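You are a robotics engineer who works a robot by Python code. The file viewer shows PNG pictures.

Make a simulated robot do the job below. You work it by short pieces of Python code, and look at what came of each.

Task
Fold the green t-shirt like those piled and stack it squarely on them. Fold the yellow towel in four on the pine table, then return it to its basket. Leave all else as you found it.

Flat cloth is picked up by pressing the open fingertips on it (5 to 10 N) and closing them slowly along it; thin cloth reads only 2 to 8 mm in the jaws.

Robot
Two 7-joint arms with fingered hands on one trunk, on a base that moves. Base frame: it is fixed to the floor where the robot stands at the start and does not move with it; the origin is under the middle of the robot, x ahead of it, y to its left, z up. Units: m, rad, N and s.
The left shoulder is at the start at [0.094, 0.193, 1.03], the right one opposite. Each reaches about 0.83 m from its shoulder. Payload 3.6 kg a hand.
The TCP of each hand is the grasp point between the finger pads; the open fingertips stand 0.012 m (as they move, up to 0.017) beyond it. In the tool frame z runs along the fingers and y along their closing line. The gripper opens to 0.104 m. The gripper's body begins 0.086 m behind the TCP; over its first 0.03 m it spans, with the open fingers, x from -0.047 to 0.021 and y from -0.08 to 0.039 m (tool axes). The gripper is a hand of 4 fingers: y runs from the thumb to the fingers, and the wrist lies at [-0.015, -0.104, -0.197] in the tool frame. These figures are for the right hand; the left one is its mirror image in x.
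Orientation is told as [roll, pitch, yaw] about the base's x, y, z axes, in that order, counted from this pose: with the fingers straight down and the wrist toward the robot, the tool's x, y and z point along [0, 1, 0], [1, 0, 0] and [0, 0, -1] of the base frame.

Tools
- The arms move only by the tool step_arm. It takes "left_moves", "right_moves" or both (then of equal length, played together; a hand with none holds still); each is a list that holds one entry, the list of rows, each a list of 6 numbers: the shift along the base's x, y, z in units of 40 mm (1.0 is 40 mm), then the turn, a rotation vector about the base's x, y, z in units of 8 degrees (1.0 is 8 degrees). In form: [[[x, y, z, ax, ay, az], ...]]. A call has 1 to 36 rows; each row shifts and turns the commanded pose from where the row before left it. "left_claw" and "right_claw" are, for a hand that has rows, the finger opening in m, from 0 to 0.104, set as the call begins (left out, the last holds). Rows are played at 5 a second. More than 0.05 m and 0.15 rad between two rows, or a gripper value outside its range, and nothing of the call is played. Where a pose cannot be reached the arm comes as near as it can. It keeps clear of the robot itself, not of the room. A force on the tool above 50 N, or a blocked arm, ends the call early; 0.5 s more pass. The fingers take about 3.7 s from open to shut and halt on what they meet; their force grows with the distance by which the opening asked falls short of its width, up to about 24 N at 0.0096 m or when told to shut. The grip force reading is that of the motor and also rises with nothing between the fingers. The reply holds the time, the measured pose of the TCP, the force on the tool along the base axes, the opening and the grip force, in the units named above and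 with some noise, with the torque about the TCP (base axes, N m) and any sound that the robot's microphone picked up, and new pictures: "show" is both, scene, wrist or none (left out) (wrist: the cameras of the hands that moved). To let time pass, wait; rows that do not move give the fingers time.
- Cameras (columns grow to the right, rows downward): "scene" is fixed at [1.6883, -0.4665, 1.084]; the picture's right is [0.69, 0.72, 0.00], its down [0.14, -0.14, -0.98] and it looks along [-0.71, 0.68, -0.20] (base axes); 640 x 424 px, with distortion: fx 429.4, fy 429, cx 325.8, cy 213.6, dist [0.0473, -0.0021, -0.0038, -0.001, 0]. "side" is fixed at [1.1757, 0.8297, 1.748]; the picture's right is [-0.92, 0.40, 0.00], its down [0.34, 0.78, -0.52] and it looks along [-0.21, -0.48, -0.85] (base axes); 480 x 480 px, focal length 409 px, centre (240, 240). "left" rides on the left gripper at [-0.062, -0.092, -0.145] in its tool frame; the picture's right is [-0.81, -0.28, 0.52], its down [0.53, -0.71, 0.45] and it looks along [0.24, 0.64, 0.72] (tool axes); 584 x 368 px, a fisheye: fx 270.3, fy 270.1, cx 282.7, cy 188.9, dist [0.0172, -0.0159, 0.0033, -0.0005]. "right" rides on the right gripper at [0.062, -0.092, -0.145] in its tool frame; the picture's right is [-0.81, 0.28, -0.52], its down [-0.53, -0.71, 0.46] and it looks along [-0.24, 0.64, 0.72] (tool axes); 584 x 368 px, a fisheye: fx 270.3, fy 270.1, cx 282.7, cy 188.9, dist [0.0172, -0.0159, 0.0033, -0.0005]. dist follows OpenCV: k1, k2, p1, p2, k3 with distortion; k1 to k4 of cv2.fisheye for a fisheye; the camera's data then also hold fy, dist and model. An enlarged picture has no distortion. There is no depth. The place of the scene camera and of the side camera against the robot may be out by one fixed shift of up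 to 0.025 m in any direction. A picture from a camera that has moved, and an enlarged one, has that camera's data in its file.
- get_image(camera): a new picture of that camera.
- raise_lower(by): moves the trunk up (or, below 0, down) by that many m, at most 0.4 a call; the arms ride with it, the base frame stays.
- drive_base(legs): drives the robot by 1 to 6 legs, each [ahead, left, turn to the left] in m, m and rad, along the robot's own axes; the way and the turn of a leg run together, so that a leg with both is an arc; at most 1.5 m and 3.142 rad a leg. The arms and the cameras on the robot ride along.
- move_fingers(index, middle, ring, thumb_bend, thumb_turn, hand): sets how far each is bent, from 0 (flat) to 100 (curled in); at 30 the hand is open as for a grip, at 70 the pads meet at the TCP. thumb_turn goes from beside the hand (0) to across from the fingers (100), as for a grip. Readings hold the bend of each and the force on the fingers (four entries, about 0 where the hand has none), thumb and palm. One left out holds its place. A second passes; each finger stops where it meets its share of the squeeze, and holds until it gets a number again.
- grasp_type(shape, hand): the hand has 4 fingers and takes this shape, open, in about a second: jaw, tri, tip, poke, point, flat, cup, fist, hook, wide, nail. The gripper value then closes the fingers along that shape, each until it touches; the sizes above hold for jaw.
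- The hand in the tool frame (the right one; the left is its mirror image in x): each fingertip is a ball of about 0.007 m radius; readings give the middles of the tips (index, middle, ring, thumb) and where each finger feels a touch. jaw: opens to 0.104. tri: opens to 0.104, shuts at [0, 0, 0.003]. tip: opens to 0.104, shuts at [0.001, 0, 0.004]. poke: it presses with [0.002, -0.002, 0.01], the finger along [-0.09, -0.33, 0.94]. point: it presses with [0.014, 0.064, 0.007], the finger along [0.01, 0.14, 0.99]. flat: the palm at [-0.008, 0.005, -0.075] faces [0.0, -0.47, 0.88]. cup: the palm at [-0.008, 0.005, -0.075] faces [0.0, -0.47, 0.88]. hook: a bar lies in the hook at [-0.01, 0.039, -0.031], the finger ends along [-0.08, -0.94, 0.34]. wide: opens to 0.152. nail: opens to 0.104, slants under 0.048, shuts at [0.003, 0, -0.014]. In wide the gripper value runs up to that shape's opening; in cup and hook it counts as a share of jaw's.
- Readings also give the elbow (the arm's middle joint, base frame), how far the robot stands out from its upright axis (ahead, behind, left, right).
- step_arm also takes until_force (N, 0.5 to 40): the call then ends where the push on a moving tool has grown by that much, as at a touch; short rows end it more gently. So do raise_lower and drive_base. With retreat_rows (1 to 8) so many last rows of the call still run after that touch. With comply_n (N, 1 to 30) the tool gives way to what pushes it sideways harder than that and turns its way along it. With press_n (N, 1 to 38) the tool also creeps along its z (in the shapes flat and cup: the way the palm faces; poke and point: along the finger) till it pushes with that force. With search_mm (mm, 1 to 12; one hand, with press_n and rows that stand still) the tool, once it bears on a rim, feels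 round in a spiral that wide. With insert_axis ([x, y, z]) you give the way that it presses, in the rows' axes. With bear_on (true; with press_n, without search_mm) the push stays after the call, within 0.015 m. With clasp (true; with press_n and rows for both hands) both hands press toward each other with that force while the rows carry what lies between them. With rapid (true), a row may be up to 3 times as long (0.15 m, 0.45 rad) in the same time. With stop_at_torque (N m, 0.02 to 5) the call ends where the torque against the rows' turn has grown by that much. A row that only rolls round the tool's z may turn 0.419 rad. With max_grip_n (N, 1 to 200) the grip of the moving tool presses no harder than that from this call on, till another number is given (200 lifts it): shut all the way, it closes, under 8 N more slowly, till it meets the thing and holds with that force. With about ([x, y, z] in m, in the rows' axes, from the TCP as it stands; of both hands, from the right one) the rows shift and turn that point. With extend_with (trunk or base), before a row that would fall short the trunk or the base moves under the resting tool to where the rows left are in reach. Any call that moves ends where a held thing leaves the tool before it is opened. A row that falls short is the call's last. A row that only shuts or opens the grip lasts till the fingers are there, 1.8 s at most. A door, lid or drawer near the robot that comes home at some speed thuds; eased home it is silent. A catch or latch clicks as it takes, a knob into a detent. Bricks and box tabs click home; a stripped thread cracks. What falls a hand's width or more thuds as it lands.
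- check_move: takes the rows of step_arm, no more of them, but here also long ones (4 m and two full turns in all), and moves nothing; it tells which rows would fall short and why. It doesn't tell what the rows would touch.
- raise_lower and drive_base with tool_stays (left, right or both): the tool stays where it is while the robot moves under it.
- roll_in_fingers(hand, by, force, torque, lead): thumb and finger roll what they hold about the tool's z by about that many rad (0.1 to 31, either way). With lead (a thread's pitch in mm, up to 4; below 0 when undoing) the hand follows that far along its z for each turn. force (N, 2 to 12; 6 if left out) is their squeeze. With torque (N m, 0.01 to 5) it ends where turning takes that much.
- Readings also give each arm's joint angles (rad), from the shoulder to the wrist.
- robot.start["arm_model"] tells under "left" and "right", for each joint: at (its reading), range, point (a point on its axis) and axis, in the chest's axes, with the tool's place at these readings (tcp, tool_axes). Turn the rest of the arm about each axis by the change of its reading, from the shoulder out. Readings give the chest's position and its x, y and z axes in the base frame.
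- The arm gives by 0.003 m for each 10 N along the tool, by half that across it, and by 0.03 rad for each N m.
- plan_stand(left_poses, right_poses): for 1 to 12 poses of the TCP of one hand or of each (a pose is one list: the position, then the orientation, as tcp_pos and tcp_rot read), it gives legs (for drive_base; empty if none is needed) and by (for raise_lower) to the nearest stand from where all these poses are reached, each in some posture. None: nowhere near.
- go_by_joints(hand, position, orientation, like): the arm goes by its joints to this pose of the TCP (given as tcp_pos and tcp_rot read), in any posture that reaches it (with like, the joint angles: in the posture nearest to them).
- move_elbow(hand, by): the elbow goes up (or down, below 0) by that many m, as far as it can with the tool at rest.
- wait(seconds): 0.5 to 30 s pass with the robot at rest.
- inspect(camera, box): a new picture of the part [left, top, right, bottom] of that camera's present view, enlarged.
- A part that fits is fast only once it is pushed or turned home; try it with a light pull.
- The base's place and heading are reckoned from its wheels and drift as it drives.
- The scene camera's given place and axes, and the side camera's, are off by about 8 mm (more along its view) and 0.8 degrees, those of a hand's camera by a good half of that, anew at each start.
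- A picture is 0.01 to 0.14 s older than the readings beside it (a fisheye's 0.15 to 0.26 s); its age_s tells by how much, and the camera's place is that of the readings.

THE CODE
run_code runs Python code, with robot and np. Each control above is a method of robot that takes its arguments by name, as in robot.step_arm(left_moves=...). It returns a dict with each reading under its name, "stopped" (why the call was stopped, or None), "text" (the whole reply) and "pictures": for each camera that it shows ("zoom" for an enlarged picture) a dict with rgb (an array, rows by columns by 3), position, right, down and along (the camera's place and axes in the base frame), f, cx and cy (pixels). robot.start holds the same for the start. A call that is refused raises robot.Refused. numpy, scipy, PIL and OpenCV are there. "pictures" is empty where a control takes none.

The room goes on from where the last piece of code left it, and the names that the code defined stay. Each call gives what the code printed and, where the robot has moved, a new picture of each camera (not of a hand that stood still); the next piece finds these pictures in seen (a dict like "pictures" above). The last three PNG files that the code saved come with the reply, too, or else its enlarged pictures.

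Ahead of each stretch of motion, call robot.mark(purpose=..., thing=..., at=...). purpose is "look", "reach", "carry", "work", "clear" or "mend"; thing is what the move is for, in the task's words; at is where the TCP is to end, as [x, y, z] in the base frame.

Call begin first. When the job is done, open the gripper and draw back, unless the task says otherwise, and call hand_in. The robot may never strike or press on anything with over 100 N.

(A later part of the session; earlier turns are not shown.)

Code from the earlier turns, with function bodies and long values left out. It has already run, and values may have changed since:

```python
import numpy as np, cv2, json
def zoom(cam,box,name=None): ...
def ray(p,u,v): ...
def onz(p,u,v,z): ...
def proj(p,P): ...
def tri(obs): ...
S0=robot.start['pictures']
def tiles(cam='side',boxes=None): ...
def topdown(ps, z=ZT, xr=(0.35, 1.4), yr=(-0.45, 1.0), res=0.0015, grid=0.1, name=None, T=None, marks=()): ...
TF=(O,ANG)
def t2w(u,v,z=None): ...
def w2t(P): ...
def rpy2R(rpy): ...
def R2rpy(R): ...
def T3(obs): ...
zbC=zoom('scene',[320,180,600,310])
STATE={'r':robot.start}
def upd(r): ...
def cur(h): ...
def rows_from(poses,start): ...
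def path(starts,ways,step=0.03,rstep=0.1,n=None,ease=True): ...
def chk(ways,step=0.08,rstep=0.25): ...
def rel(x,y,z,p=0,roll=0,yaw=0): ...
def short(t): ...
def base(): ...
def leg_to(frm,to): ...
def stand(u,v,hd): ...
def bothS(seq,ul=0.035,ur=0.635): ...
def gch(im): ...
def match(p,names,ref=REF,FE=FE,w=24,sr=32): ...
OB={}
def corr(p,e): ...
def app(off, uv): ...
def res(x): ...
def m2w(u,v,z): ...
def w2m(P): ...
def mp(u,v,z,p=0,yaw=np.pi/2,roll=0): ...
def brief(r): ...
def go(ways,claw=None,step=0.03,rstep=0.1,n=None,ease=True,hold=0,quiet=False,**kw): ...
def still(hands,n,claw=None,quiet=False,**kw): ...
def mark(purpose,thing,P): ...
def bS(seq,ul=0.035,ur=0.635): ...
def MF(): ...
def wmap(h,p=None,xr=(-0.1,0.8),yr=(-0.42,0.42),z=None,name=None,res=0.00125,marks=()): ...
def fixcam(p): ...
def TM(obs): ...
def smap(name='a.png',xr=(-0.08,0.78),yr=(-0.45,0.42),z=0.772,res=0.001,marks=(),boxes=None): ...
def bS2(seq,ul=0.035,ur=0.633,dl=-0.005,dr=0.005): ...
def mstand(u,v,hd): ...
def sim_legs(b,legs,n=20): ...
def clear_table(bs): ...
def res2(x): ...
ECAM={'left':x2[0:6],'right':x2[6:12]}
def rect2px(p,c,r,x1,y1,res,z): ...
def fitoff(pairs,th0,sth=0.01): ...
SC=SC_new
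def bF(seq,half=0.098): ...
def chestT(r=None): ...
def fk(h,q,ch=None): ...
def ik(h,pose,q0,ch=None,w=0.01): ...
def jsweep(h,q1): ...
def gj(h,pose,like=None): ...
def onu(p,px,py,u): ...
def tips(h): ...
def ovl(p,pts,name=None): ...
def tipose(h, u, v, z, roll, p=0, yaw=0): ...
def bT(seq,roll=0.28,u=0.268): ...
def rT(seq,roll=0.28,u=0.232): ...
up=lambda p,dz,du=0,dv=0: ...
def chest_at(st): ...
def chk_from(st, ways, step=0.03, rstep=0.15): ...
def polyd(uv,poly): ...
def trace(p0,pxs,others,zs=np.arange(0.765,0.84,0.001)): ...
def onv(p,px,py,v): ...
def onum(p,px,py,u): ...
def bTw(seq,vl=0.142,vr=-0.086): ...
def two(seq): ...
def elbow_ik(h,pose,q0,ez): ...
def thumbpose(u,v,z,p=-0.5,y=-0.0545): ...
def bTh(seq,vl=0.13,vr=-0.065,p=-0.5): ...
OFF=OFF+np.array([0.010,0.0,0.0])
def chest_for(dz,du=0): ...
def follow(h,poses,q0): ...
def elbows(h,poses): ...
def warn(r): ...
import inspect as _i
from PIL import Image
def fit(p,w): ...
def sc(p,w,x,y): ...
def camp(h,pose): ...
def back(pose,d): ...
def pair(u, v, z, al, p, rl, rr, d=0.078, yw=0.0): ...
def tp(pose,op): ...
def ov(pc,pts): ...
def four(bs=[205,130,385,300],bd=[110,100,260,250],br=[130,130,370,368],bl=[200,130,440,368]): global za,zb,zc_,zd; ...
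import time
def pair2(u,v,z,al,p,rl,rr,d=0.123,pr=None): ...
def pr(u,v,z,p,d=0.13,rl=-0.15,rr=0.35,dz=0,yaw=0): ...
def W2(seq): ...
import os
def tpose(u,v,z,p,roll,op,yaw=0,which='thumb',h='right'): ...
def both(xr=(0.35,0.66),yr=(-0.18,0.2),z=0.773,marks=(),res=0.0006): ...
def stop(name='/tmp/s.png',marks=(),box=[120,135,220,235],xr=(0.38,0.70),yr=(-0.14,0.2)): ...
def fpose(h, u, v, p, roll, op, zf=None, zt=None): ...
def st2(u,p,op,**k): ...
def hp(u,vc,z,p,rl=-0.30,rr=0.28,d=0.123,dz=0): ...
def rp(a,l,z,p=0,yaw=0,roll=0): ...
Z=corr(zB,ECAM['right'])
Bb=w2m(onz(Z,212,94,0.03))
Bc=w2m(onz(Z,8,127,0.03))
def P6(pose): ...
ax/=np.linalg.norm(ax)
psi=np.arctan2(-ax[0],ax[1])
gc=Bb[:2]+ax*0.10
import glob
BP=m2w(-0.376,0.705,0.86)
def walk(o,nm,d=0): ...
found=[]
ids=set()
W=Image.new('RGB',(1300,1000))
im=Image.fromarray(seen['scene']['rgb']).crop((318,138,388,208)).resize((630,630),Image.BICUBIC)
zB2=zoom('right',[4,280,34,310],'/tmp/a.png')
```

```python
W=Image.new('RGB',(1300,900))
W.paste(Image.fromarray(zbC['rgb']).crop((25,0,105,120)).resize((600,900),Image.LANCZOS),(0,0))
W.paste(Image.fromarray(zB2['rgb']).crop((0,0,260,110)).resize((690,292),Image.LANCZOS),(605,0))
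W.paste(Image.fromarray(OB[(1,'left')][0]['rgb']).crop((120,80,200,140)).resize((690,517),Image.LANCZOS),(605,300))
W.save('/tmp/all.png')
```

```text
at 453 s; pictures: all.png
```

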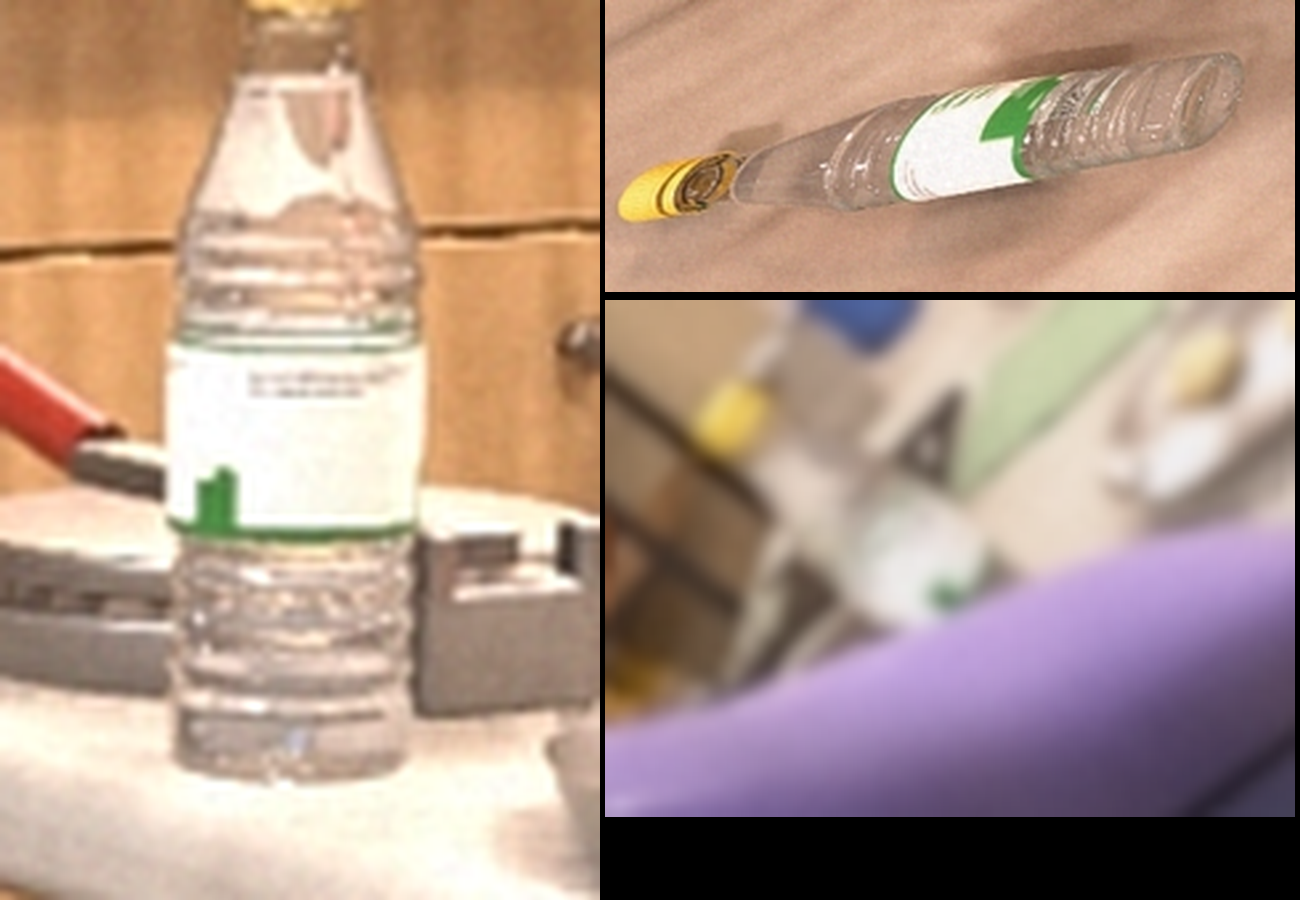

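```python
s3=mstand(-0.865,-0.235,2.28)
leg=leg_to(base(),s3); print(leg)
for q in sim_legs(base(),[leg],5):
    m=w2m([q[0],q[1],0]); hd=q[2]-TF[1]-OFF[2]; c,s=np.cos(hd),np.sin(hd)
    f=lambda a,l:(m[:2]+[c*a-s*l,s*a+c*l]).round(2)
    print(m[:2].round(2),round(hd,2),'toes',f(0.12,-0.14),f(0.12,0.14),'rear',f(-0.28,0),'Lelbow',f(0.29,0.45),'Lhand',f(0.62,0.17),'Rhand',f(0.6,-0.17))
topdown([fixcam(robot.get_image(camera='side')['pictures']['side'])],z=0.0,T=MF(),xr=(-1.6,0.0),yr=(-1.8,0.4),res=0.003,grid=0.2,name='/tmp/a.png')
zoom('left',[0,120,190,368],'/tmp/b.png');
```

```text
[0.10060250652678379, 0.5337465075117812, 0.4504213889514419]
[-0.46 -0.09] 1.92 toes [-0.37  0.07] [-0.63 -0.03] rear [-0.37 -0.35] Lelbow [-0.98  0.03] Lhand [-0.83  0.43] Rhand [-0.51  0.53]
[-0.57 -0.11] 2.01 toes [-0.49  0.05] [-0.74 -0.06] rear [-0.45 -0.37] Lelbow [-1.1  -0.04] Lhand [-0.98  0.38] Rhand [-0.67  0.5 ]
[-0.67 -0.14] 2.1 toes [-0.61  0.03] [-0.85 -0.11] rear [-0.53 -0.39] Lelbow [-1.2  -0.12] Lhand [-1.13  0.3 ] Rhand [-0.83  0.46]
[-0.77 -0.19] 2.19 toes [-0.73 -0.01] [-0.95 -0.17] rear [-0.61 -0.41] Lelbow [-1.3  -0.21] Lhand [-1.27  0.22] Rhand [-0.98  0.4 ]
[-0.87 -0.24] 2.28 toes [-0.84 -0.05] [-1.05 -0.24] rear [-0.68 -0.45] Lelbow [-1.4  -0.31] Lhand [-1.4   0.12] Rhand [-1.13  0.33]
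at 453 s; pictures: a.png, b.png
```

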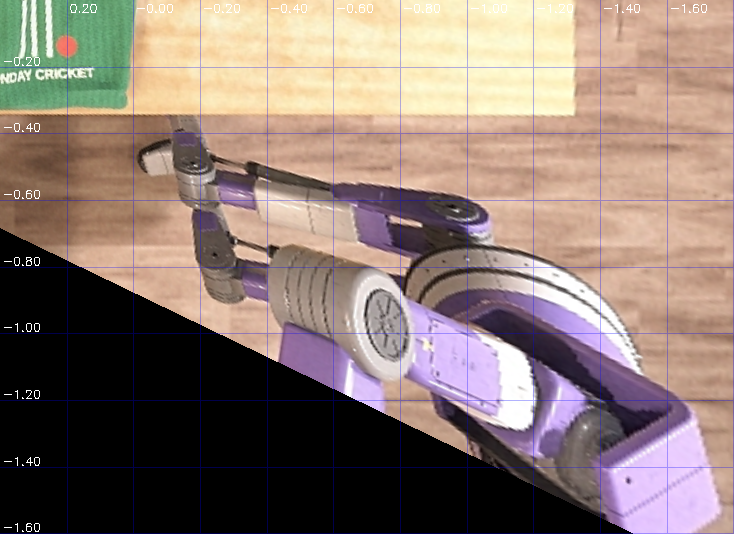

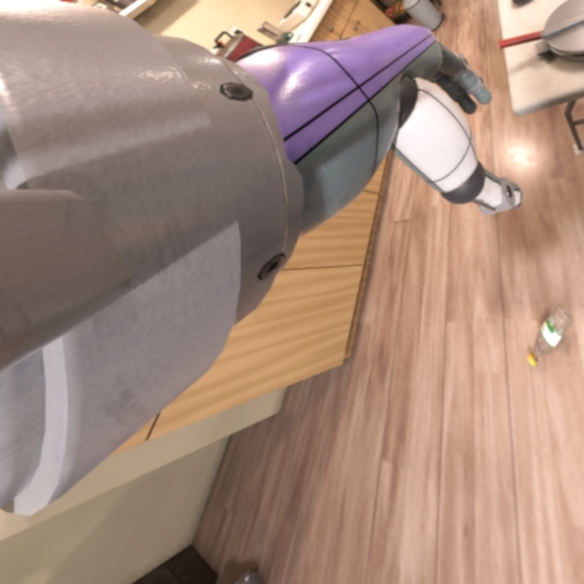

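```python
zl_=corr(zoom('left',[0,120,190,368]),ECAM['left'])
print('counter',w2m(onz(zl_,350,358,0)),w2m(onz(zl_,388,180,0)))
print('bottle',w2m(onz(zl_,562,311,0.03)),w2m(onz(zl_,531,363,0.03)))
print(TM([(zl_,562,311),(Z,210,94)]),TM([(zl_,531,363),(Z,10,127)]))
```

```text
counter [-2.09245176 -0.06441465  0.        ] [-2.07841171  0.85483501  0.        ]
bottle [-0.90864116  0.17358659  0.03      ] [-1.05660048  0.0255855   0.03      ]
(array([-0.9427,  0.1617, -0.0936]), [0.0078, 0.0078]) (array([-1.0532,  0.0372,  0.0386]), [0.009, 0.009])
at 453 s; pictures: 746_zoom.png
```

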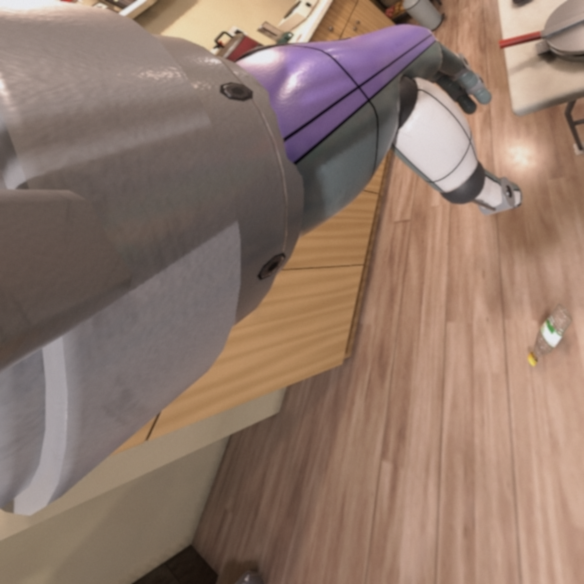

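```python
s3=mstand(-0.868,-0.245,2.30)
mark('mend','water bottle',m2w(-0.965,0.12,0.04))
r=upd(robot.drive_base(legs=[leg_to(base(),s3)])); brief(r); print(w2m(list(base()[:2])+[0]),base()[2]-TF[1]-OFF[2])
if not r['stopped']:
    r=upd(robot.raise_lower(by=-0.31)); brief(r); print(r['text'][-330:])
    z1=zoom('right',[0,200,170,368]); z2=zoom('left',[400,200,584,368])
    W=Image.new('RGB',(1300,640)); W.paste(fit(z1,640),(0,0)); W.paste(fit(z2,640),(645,0)); W.save('/tmp/all.png')
```

```text
t 458.7 stopped None chest [-0.3634, 0.2251, 1.0994]
left M [-1.3666  0.077   1.0595] rot [-0.051, 0.0, 2.014] F [-0.2, -0.1, 0.1] w 0.0688 g 0.1 ff [0.0, 0.0, 0.1, 0.1, 0.0, 0.0]
right M [-1.0999  0.2829  1.0598] rot [0.101, -0.003, 1.92] F [-0.2, 1.2, 0.1] w 0.0688 g 0.2 ff [0.1, 0.1, 0.1, 0.0, 0.0, 0.1]
[-0.86151689 -0.2442524   0.        ] 2.2875786110485583
t 462.9 stopped None chest [-0.3984, 0.2983, 0.7932]
left M [-1.3669  0.0773  0.7501] rot [-0.052, -0.002, 2.016] F [-0.1, -0.6, 0.2] w 0.0688 g 0.1 ff [0.1, 0.0, 0.0, 0.0, 0.0, 0.0]
right M [-1.0996  0.2824  0.7505] rot [0.103, -0.005, 1.92] F [-0.3, 0.7, -0.2] w 0.0688 g 0.1 ff [0.0, 0.0, 0.1, 0.1, 0.1, 0.0]
, 2.171, -1.868, 1.873, -1.936]
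right_elbow: [-0.115, 0.685, 0.782]
trunk travel left (down, up): [-0.009, 0.527]
robot x, y, heading: [-0.3326, 0.1647, 2.016]
stands out: [0.65, 0.29, 0.48, 0.5]
chest position: [-0.3984, 0.2983, 0.7932]
chest axes: [[-0.2901, 0.6078, -0.7392], [-0.9025, -0.4307, 0.0], [-0.3184, 0.6671, 0.6735]]
at 463 s; pictures: scene, right, left, side, all.png
```

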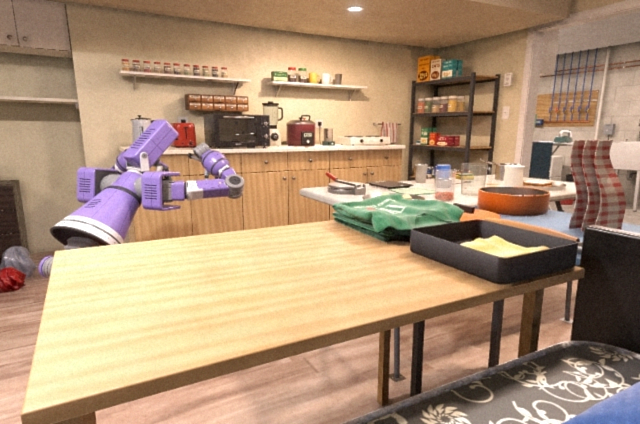

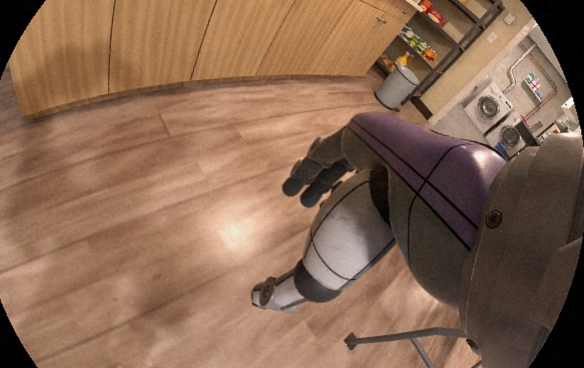

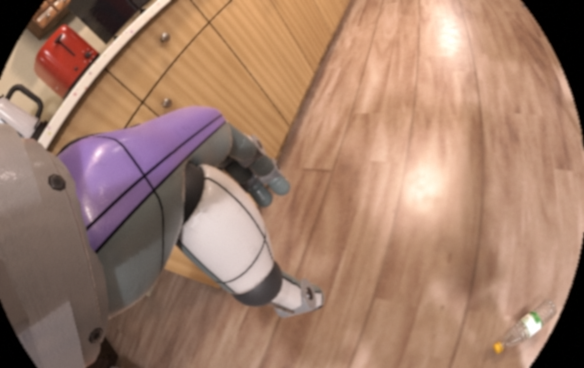

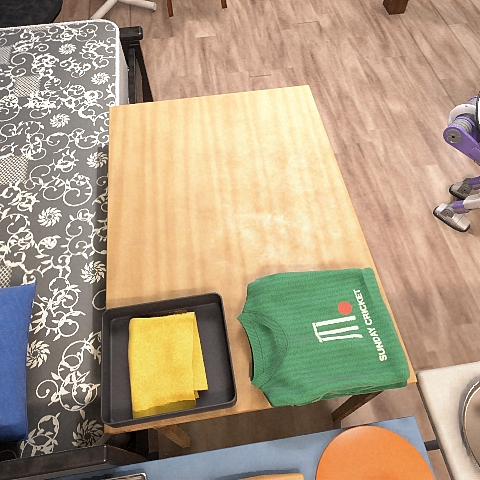

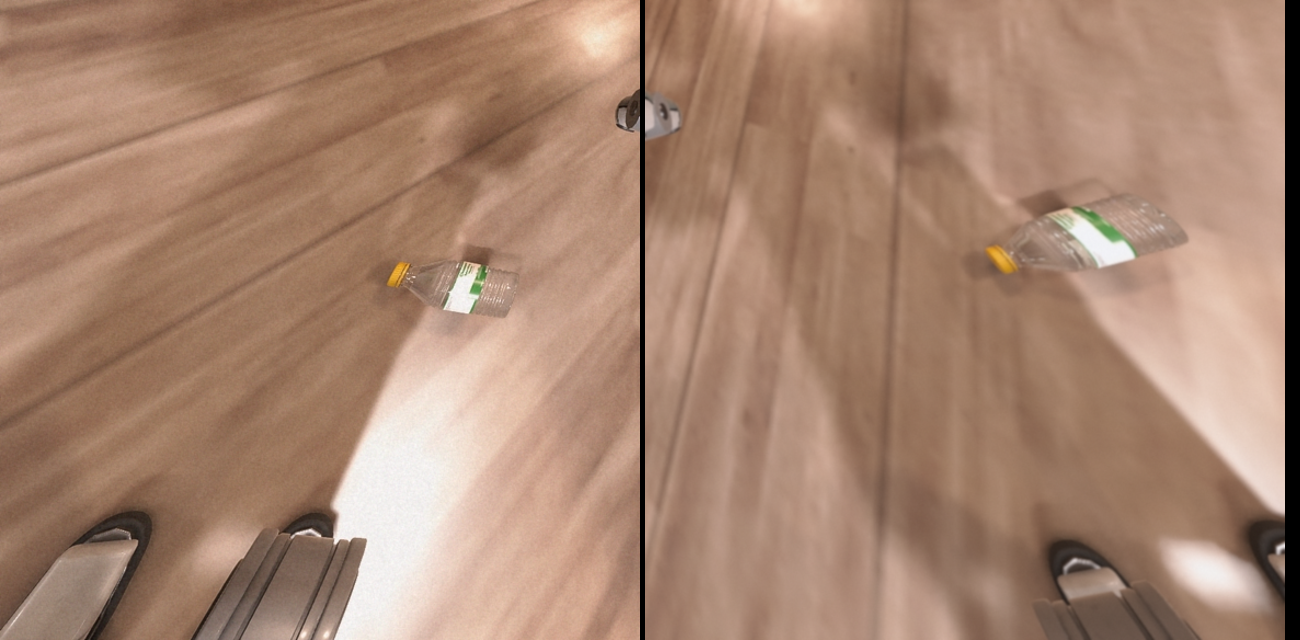

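```python
Z1=corr(z1,ECAM['right']); Z2=corr(z2,ECAM['left'])
print('cap',TM([(Z1,*sc(z1,640,392,275)),(Z2,*sc(z2,640,353,262))]))
print('base',TM([(Z1,*sc(z1,640,515,296)),(Z2,*sc(z2,640,522,222))]))
for Zx,zx,pts in ((Z1,z1,[(392,275),(515,296)]),(Z2,z2,[(353,262),(522,222)])):
    print([w2m(onz(Zx,*sc(zx,640,*q),0.031)).round(3) for q in pts])
def rect(pc,name,c=(-0.97,0.11),h=0.16,z=0.031,marks=()):
    topdown([pc],z=z,T=MF(),xr=(c[0]-h,c[0]+h),yr=(c[1]-h,c[1]+h),res=0.0005,grid=0.05,name=name,marks=marks)
rect(Z1,'/tmp/a.png'); rect(Z2,'/tmp/b.png')
print(STATE['r']['right_joint angles'])
```

```text
cap (array([-1.0492,  0.0388,  0.0334]), [0.0024, 0.0024])
base (array([-0.8784,  0.1802,  0.0178]), [0.0053, 0.0053])
[array([-1.05 ,  0.04 ,  0.031]), array([-0.884,  0.184,  0.031])]
[array([-1.047,  0.037,  0.031]), array([-0.881,  0.174,  0.031])]
[2.33, 0.895, -0.852, 2.171, -1.868, 1.873, -1.936]
at 463 s; pictures: a.png, b.png
```

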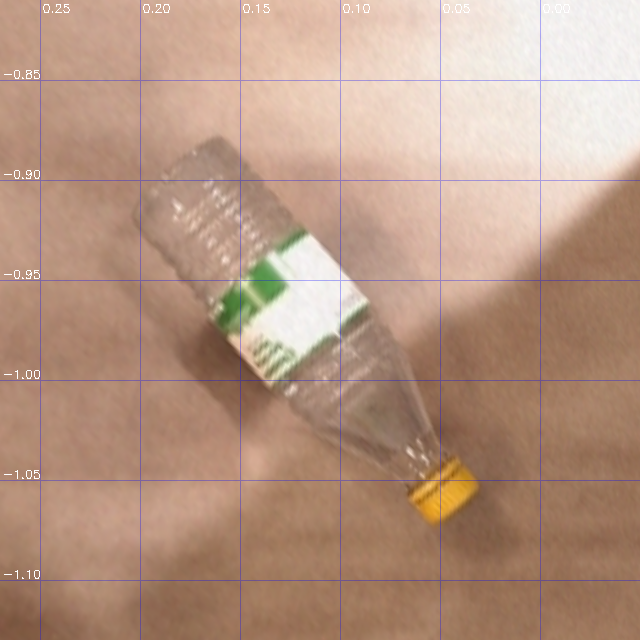

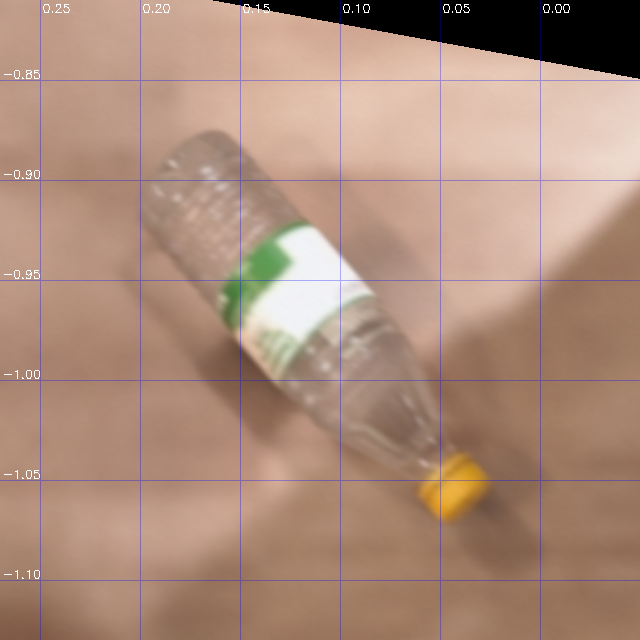

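```python
gc=np.array([-0.965,0.1125]); psi=2.268
fw=np.array([np.cos(psi),np.sin(psi)])
for p_ in (0,0.15,0.3):
    GB=mp(gc[0],gc[1],0.024,p_,psi,0); PGB=back(GB,0.13)
    w=[mp(*(gc+fw*0.14),0.48,p_/2,psi,0),mp(*(gc+fw*0.06),0.28,p_,psi,0),PGB,GB]
    print(p_,chk({'right':w},0.04,0.15)[:700])
```

```text
0 right hand would fall short: row 6, 7, 11, 12, 13, 14, 15, 16, 17, 18, 19, 20 (row 6: joint 4 at its end (1 is at the shoulder); short by 0.029 m and 0.017 rad; another posture of the arm reaches the last pose; with extend_with the robot looks for a place from which the rows are in reach)
right fingertips at the last pose, as now bent (base frame): [[-0.359, 0.576, 0.019], [-0.344, 0.583, 0.019], [-0.328, 0.59, 0.023], [-0.319, 0.501, 0.02]]
0.15 right hand would fall short: row 11, 12, 13, 14, 15, 16, 17, 18, 19, 20 (row 11: joint 5 at its end (1 is at the shoulder); short by 0.02 m and 0.0 rad; another posture of the arm reaches the last pose; with extend_with the robot looks for a place from which the rows are in reach)
right fingertips at the last pose, as now bent (base frame): [[-0.359, 0.575, 0.013], [-0.343, 0.582, 0.013], [-0.328, 0.589, 0.017], [-0.319, 0.501, 0.027]]
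0.3 right hand would fall short: row 14, 15, 16, 17, 18, 19, 20 (row 14: joint 5 at its end (1 is at the shoulder); short by 0.017 m and 0.0 rad; another posture of the arm reaches the last pose; with extend_with the robot looks for a place from which the rows are in reach)
right fingertips at the last pose, as now bent (base frame): [[-0.358, 0.573, 0.007], [-0.343, 0.58, 0.007], [-0.328, 0.588, 0.011], [-0.319, 0.502, 0.033]]
at 463 s; pictures: scene, side
```

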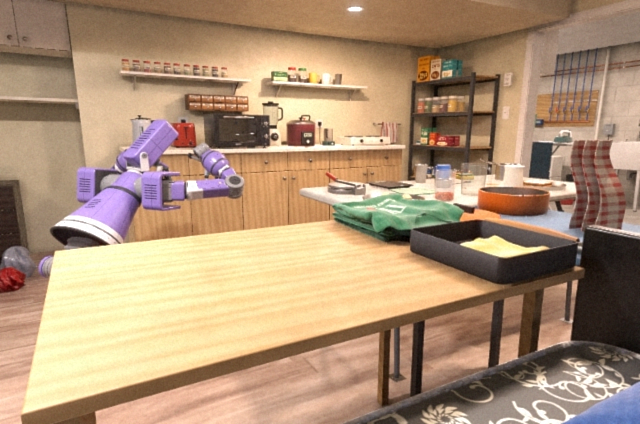

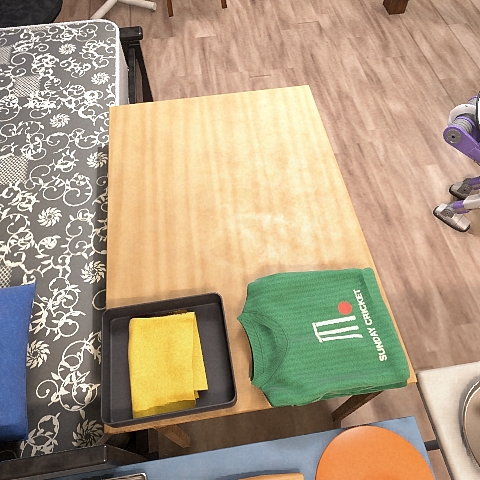

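```python
amr=robot.start['arm_model']['right']; rng=np.array(amr['range']); print(rng.T)
rs=np.random.RandomState(0)
GB=mp(gc[0],gc[1],0.024,0.15,psi,0)
sols=[]
for i in range(60):
    q0=rng[:,0]+rs.rand(7)*(rng[:,1]-rng[:,0])
    q,e=ik('right',GB,q0,w=0.001)
    if np.max(e)<0.003:
        m=np.minimum(q-rng[:,0],rng[:,1]-q).min(); sols.append((m,q))
for m,q in sorted(sols,key=lambda a:-a[0])[:25]: print(round(m,2),q.round(2))
```

```text
[[-1.15192 -0.40143 -2.56563  0.03491 -2.86234 -2.00713 -3.00197]
 [ 2.96706  2.56563  2.56563  2.51327  2.86234  2.00713  3.00197]]
0.85 [ 1.03  0.45 -1.59  1.01 -0.53 -0.64  2.04]
0.84 [ 1.09  0.44 -1.72  1.01 -0.49 -0.67  2.13]
0.84 [ 0.92  0.44 -1.34  1.01 -0.59 -0.58  1.88]
0.82 [ 0.85  0.42 -1.2   1.01 -0.62 -0.55  1.78]
0.77 [ 0.75  0.37 -0.95  1.01 -0.65 -0.48  1.58]
0.7 [ 0.67  0.3  -0.74  1.01 -0.66 -0.41  1.39]
0.7 [ 0.66  0.29 -0.72  1.01 -0.66 -0.41  1.37]
0.67 [ 0.64  0.26 -0.64  1.01 -0.65 -0.38  1.28]
0.45 [ 0.54  0.05 -0.16  1.01 -0.39 -0.24  0.54]
0.44 [ 0.54  0.04 -0.16  1.01 -0.38 -0.24  0.53]
0.41 [ 0.54  0.01 -0.09  1.01 -0.3  -0.23  0.38]
0.36 [ 0.54 -0.05  0.01  1.01 -0.15 -0.22  0.13]
0.35 [ 0.62  0.23 -0.56  1.01  2.51  0.36 -1.95]
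0.35 [ 0.54 -0.05  0.03  1.01 -0.13 -0.22  0.09]
0.33 [ 0.54 -0.07  0.06  1.01 -0.08 -0.21  0.  ]
0.25 [ 0.55 -0.15  0.21  1.01  0.16 -0.22 -0.39]
0.23 [ 0.55 -0.17  0.26  1.01  0.23 -0.22 -0.51]
0.22 [ 1.08  0.44 -1.7   1.01  2.64  0.67 -1.03]
0.2 [ 0.56 -0.2   0.32  1.01  0.31 -0.23 -0.65]
0.2 [ 0.56 -0.21  0.33  1.01  0.32 -0.23 -0.67]
0.19 [ 1.13  0.44 -1.81  1.01  2.68  0.69 -0.95]
0.18 [ 0.57 -0.22  0.36  1.01  0.36 -0.24 -0.75]
0.16 [ 0.58 -0.24  0.41  1.01  0.41 -0.25 -0.85]
0.04 [ 0.65 -0.36  0.69  1.01  0.6  -0.32 -1.29]
0.01 [ 0.69 -0.39  0.78  1.01  0.63 -0.35 -1.42]
at 463 s; pictures: none, as the robot has not moved
```

```python
PGB=back(GB,0.17)
qg,_=ik('right',GB,np.array([0.8,0.4,-1.05,1.01,-0.63,-0.5,1.65])); qp,e=ik('right',PGB,qg); print(qp.round(2),e)
jsweep('right',qp)
mark('mend','water bottle',GB[0])
try:
    r=gj('right',PGB,like=qp); print(r['right_joint angles'])
    print(short(chk({'right':[GB]},0.03,0.1)))
except robot.Refused as ex: print('refused',ex)
```

```text
[ 0.79  0.79 -1.09  1.9  -0.21 -1.01  1.36] 9.32794484376167e-05
   [-1.1   0.28  0.75] [ 0.1  -0.01  1.92] elbow [-0.79  0.31  0.78]
   [-1.18  0.18  0.69] [0.78 0.55 1.9 ] elbow [-0.79  0.31  0.73]
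   [-1.23  0.14  0.69] [2.09 1.28 2.62] elbow [-0.79  0.29  0.67]
   [-1.26  0.18  0.65] [-2.09  0.68 -2.14] elbow [-0.77  0.26  0.62]
   [-1.25  0.23  0.52] [-1.39 -0.17 -2.44] elbow [-0.74  0.23  0.58]
   [-1.15  0.22  0.33] [-0.42 -0.41  2.88] elbow [-0.71  0.18  0.55]
   [-0.98  0.13  0.19] [0.   0.15 2.  ] elbow [-0.68  0.14  0.54]
t 466.8 stopped None chest [-0.3985, 0.2983, 0.7931]
left M [-1.3671  0.0772  0.7498] rot [-0.051, -0.002, 2.016] F [-0.4, -0.6, 0.2] w 0.0688 g 0.2 ff [0.1, 0.0, 0.0, 0.0, 0.0, 0.0]
right M [-0.9812  0.1314  0.1916] rot [-0.002, 0.152, 1.995] F [-0.1, 1.0, 0.0] w 0.0688 g 0.0 ff [0.0, 0.0, 0.1, 0.0, 0.1, 0.0]
[0.737, 0.764, -1.016, 1.895, -0.208, -1.0, 1.309]
every row is in reach
at 467 s; pictures: scene, right, side
```

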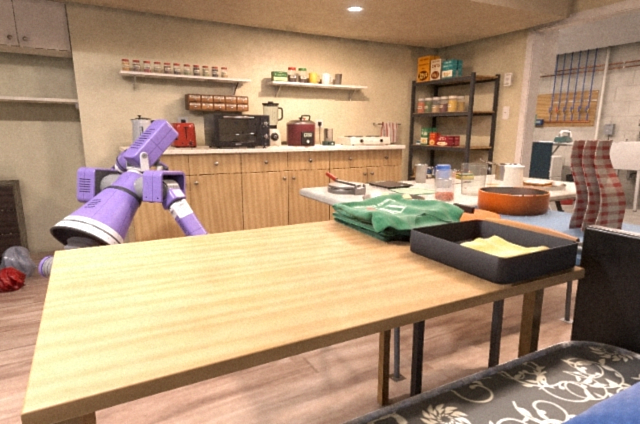

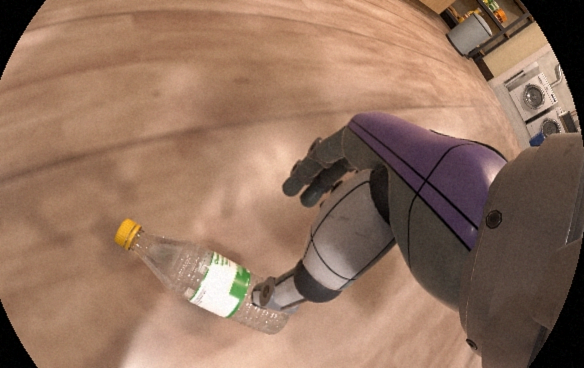

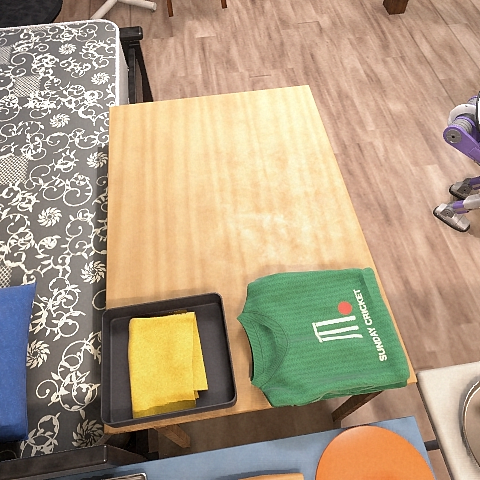

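```python
z3=zoom('right',[100,170,310,368]); Z3=corr(z3,ECAM['right'])
mk=[w2m(p)[:2]*SC for p in tp(GB,0.104)]
rect(Z3,'/tmp/a.png',marks=mk)
print(TM([(Z1,*sc(z1,640,392,275)),(Z2,*sc(z2,640,353,262)),(corr(seen['right'],ECAM['right']),122,231)]))
```

```text
(array([-1.0498,  0.039 ,  0.0364]), [0.0024, 0.0024, 0.0004])
at 467 s; pictures: a.png
```

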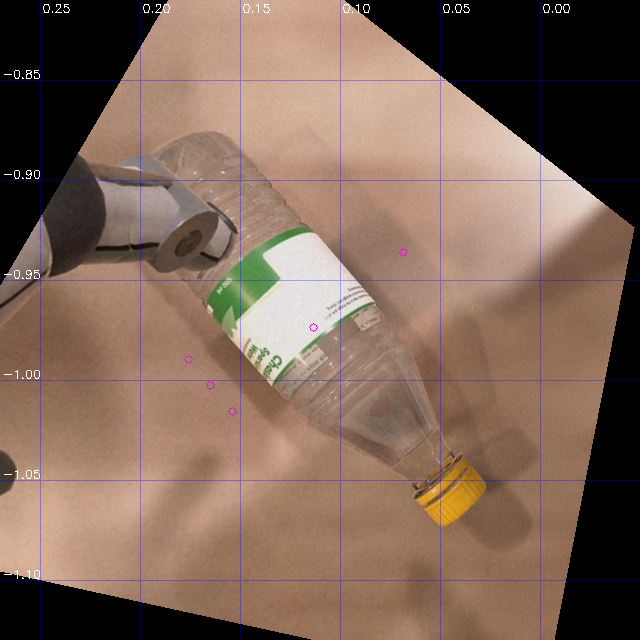

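```python
axv=np.array([-0.767,-0.642]); g2=gc-axv*0.008
GB=mp(g2[0],g2[1],0.028,0.1,psi,0)
t=short(chk({'right':[back(GB,0.09),GB]},0.03,0.1)); print(t)
if t.startswith('every'):
    mark('mend','water bottle',GB[0])
    r=go({'right':[back(GB,0.08),back(GB,0.02)]},claw=0.104,step=0.018,quiet=True); brief(r)
    r=go({'right':[GB]},step=0.005,ease=False,until_force=4)
    r=still(['right'],10,claw=0.0); print(r['right_fingertips'],r['right_bend'],r['right_finger forces'])
    zoom('right',[130,90,410,368],'/tmp/a.png')
```

```text
every row is in reach
t 469.5 stopped None chest [-0.3984, 0.2982, 0.7935]
left M [-1.367   0.0773  0.7498] rot [-0.051, -0.002, 2.016] F [-0.1, -0.4, 0.1] w 0.0688 g 0.0 ff [0.0, 0.1, 0.0, 0.1, 0.1, 0.1]
right M [-0.9606  0.1189  0.0486] rot [0.003, 0.1, 1.998] F [-0.1, 0.7, 0.3] w 0.096 g 0.1 ff [0.0, 0.0, 0.1, 0.0, 0.0, 0.0]
t 471.0 stopped None chest [-0.3984, 0.2982, 0.7935]
left M [-1.367   0.0773  0.7498] rot [-0.051, -0.002, 2.016] F [-0.2, -0.4, 0.2] w 0.0688 g 0.1 ff [0.0, 0.0, 0.0, 0.0, 0.1, 0.0]
right M [-0.959   0.1182  0.0278] rot [0.005, 0.1, 1.998] F [-0.2, 0.9, 0.2] w 0.096 g 0.1 ff [0.0, 0.1, 0.0, 0.0, 0.0, 0.0]
t 475.3 stopped None chest [-0.3984, 0.2982, 0.7935]
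left M [-1.367   0.0773  0.7498] rot [-0.051, -0.002, 2.016] F [-0.1, -0.4, 0.2] w 0.0688 g 0.0 ff [0.0, 0.0, 0.1, 0.0, 0.0, 0.1]
right M [-0.9587  0.118   0.0279] rot [0.003, 0.1, 2.0] F [-0.3, -0.2, 0.0] w 0.0516 g 24.1 ff [12.7, 6.3, 3.7, 0.0, 23.7, 0.1]
[[0.0066, 0.0287, 0.0045], [-0.0109, 0.03, 0.0039], [-0.0282, 0.0297, 0.0003], [-0.0002, -0.0414, 0.0032]] [53.0, 52.0, 52.0, 48.0, 100.0] [12.7, 6.3, 3.7, 0.0, 23.7, 0.1]
at 475 s; pictures: scene, right, side, a.png
```

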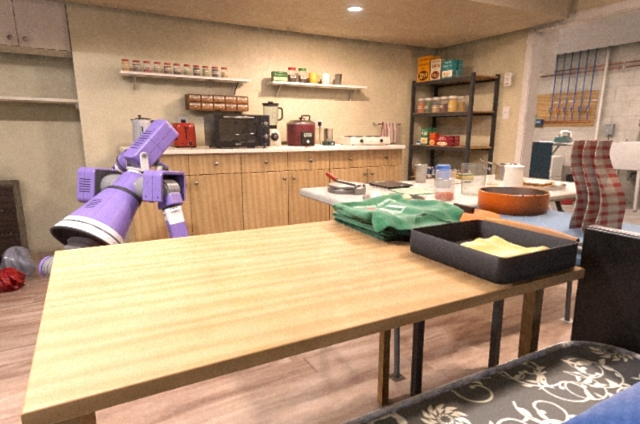

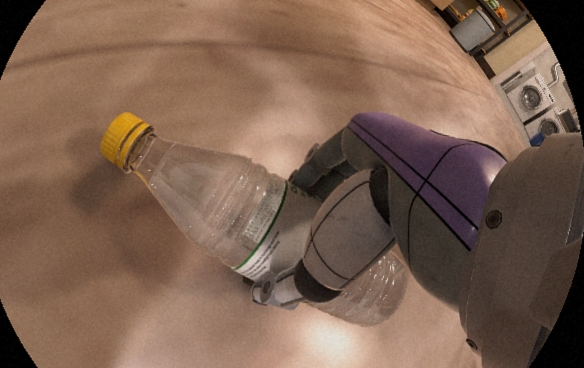

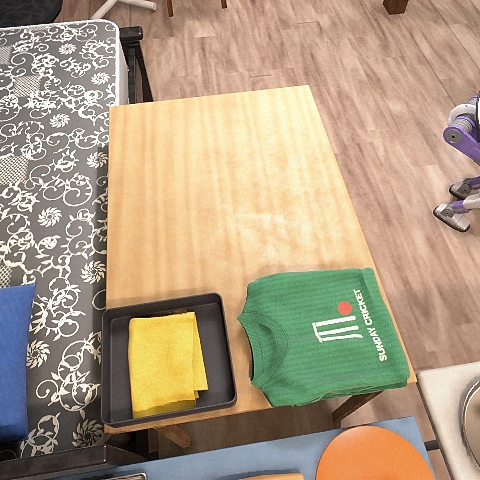

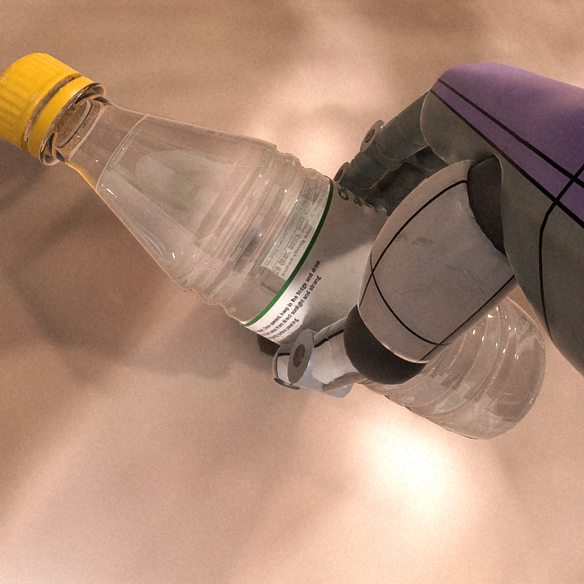

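```python
w=[up(cur('right'),0.08),mp(*(gc+fw*0.05),0.30,0.0,psi,0.1)]
t=short(chk({'right':w},0.03,0.1)); print(t)
if t.startswith('every'):
    mark('mend','water bottle',m2w(-0.376,0.705,0.85))
    r=go({'right':w},step=0.022,rstep=0.08); print(r['right_fingertips'],r['right_joint angles'])
    if not r['stopped'] and r['right_grip_width']>0.04:
        r=upd(robot.raise_lower(by=0.31)); brief(r); print(r['right_joint angles'])
        w=[rp(0.45,-0.17,0.78,0,-0.35,0.8),rp(0.48,-0.13,0.97,0,-0.8,np.pi/2)]
        print(short(chk({'right':w},0.03,0.1)))
```

```text
right hand would fall short: row 6, 7, 8, 9 (row 6: the arm would meet the robot's body; short by 0.014 m and 0.017 rad; another posture of the arm reaches the last pose;
at 475 s; pictures: scene, side
```

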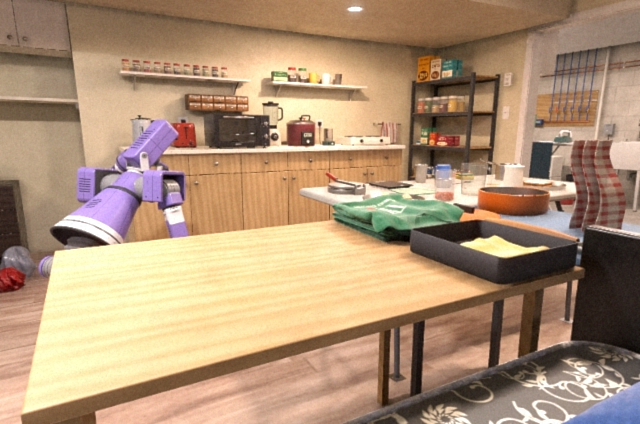

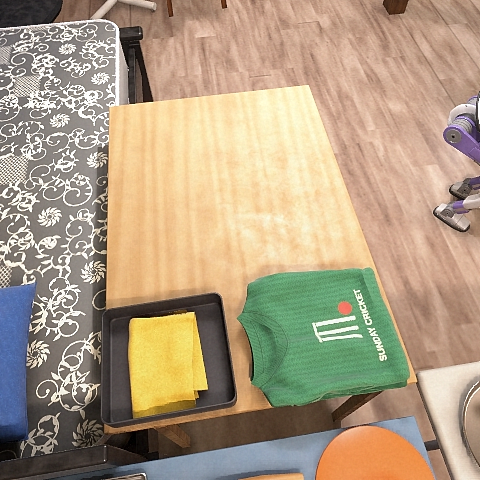

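```python
rt=np.array([np.sin(psi),-np.cos(psi)])
cands=[[mp(*(g2+fw*0.012),0.10,0.12,psi,0),mp(*(g2+fw*0.06),0.2,0.12,psi,0),mp(*(g2+fw*0.14),0.32,0.0,psi,0.1)],
       [mp(*(g2+fw*0.02),0.10,0.15,psi,0),mp(*(g2+fw*0.09+rt*0.02),0.2,0.1,psi,0.1),mp(*(g2+fw*0.17+rt*0.03),0.32,0.0,psi-0.1,0.2)]]
for w in cands: print(short(chk({'right':w},0.03,0.1)))
```

```text
every row is in reach
every row is in reach
at 475 s; pictures: scene, side
```

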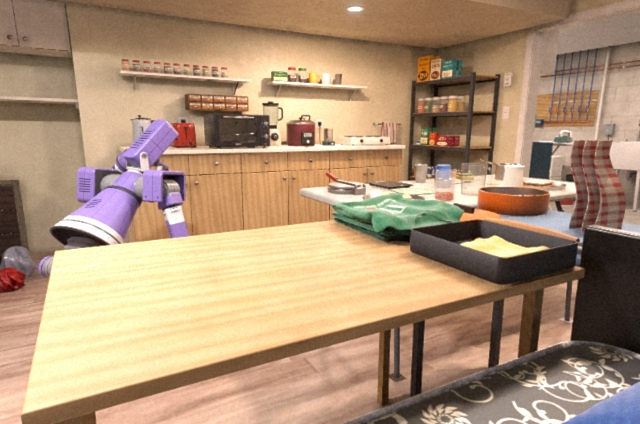

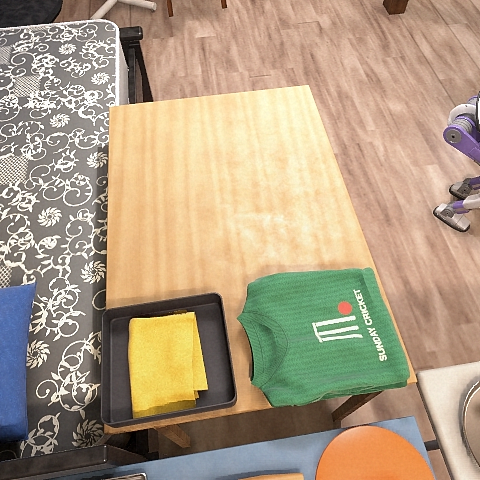

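```python
mark('mend','water bottle',m2w(-0.376,0.705,0.85))
r=go({'right':cands[1]},step=0.022,rstep=0.08); print(r['right_fingertips'],r['right_joint angles'])
if not r['stopped'] and r['right_grip_width']>0.04:
    r=upd(robot.raise_lower(by=0.31)); brief(r); print(r['right_joint angles'])
    for yw in (-0.8,-1.0):
        w=[rp(0.53,-0.18,0.78,0,yw/2,0.85),rp(0.52,-0.13,0.95,0,yw,np.pi/2)]
        print(short(chk({'right':w},0.03,0.1)), elbows('right',w)[-1].round(2))
```

```text
t 479.3 stopped None chest [-0.3985, 0.2985, 0.7932]
left M [-1.3671  0.0775  0.7496] rot [-0.051, -0.002, 2.016] F [-0.2, -0.2, 0.3] w 0.0688 g 0.0 ff [0.0, 0.0, 0.1, 0.0, 0.0, 0.1]
right M [-1.0448  0.2681  0.3198] rot [0.195, 0.0, 1.897] F [-0.1, 1.1, -5.2] w 0.05 g 24.3 ff [13.7, 6.4, 3.4, 0.0, 23.6, 0.0]
[[0.0057, 0.03, 0.0043], [-0.0109, 0.03, 0.0039], [-0.0264, 0.0303, 0.0003], [0.0, -0.0395, 0.0027]] [0.993, 1.0, -0.869, 2.047, 0.171, -0.902, 1.328]
t 483.6 stopped None chest [-0.3635, 0.2253, 1.0994]
left M [-1.3669  0.0774  1.0578] rot [-0.054, 0.003, 2.014] F [-0.3, -0.4, 0.2] w 0.0688 g 0.1 ff [0.0, 0.1, 0.1, 0.0, 0.0, 0.0]
right M [-1.0442  0.2679  0.6284] rot [0.194, 0.002, 1.894] F [-0.2, 0.8, -5.5] w 0.0496 g 23.8 ff [13.8, 6.5, 3.4, 0.0, 23.5, 0.0]
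[0.71, 0.658, -0.492, 1.805, 0.34, -0.977, 0.808]
every row is in reach [-0.76 -0.07  0.78]
every row is in reach [-0.81 -0.13  0.79]
at 484 s; pictures: scene, right, left, side
```

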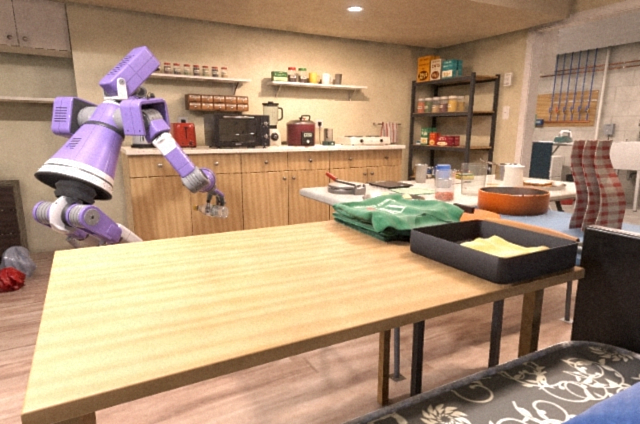

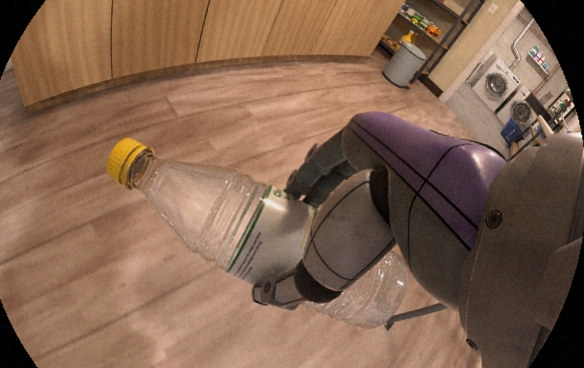

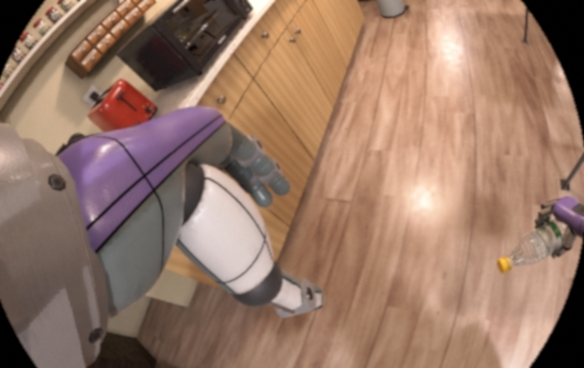

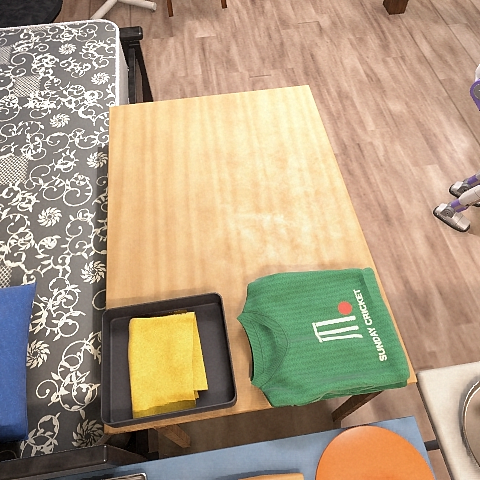

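```python
z1=zoom('right',[90,110,420,368]); z2=zoom('left',[490,190,584,284]); z3=zoom('scene',[185,185,245,225])
W=Image.new('RGB',(1300,1080)); W.paste(fit(z1,640),(0,0)); W.paste(fit(z2,640),(645,0)); W.paste(fit(z3,640),(0,645)); W.save('/tmp/all.png')
print(STATE['r']['right_fingertips'])
```

```text
[[0.0057, 0.03, 0.0043], [-0.0109, 0.03, 0.0039], [-0.0264, 0.0303, 0.0003], [0.0, -0.0395, 0.0027]]
at 484 s; pictures: all.png
```

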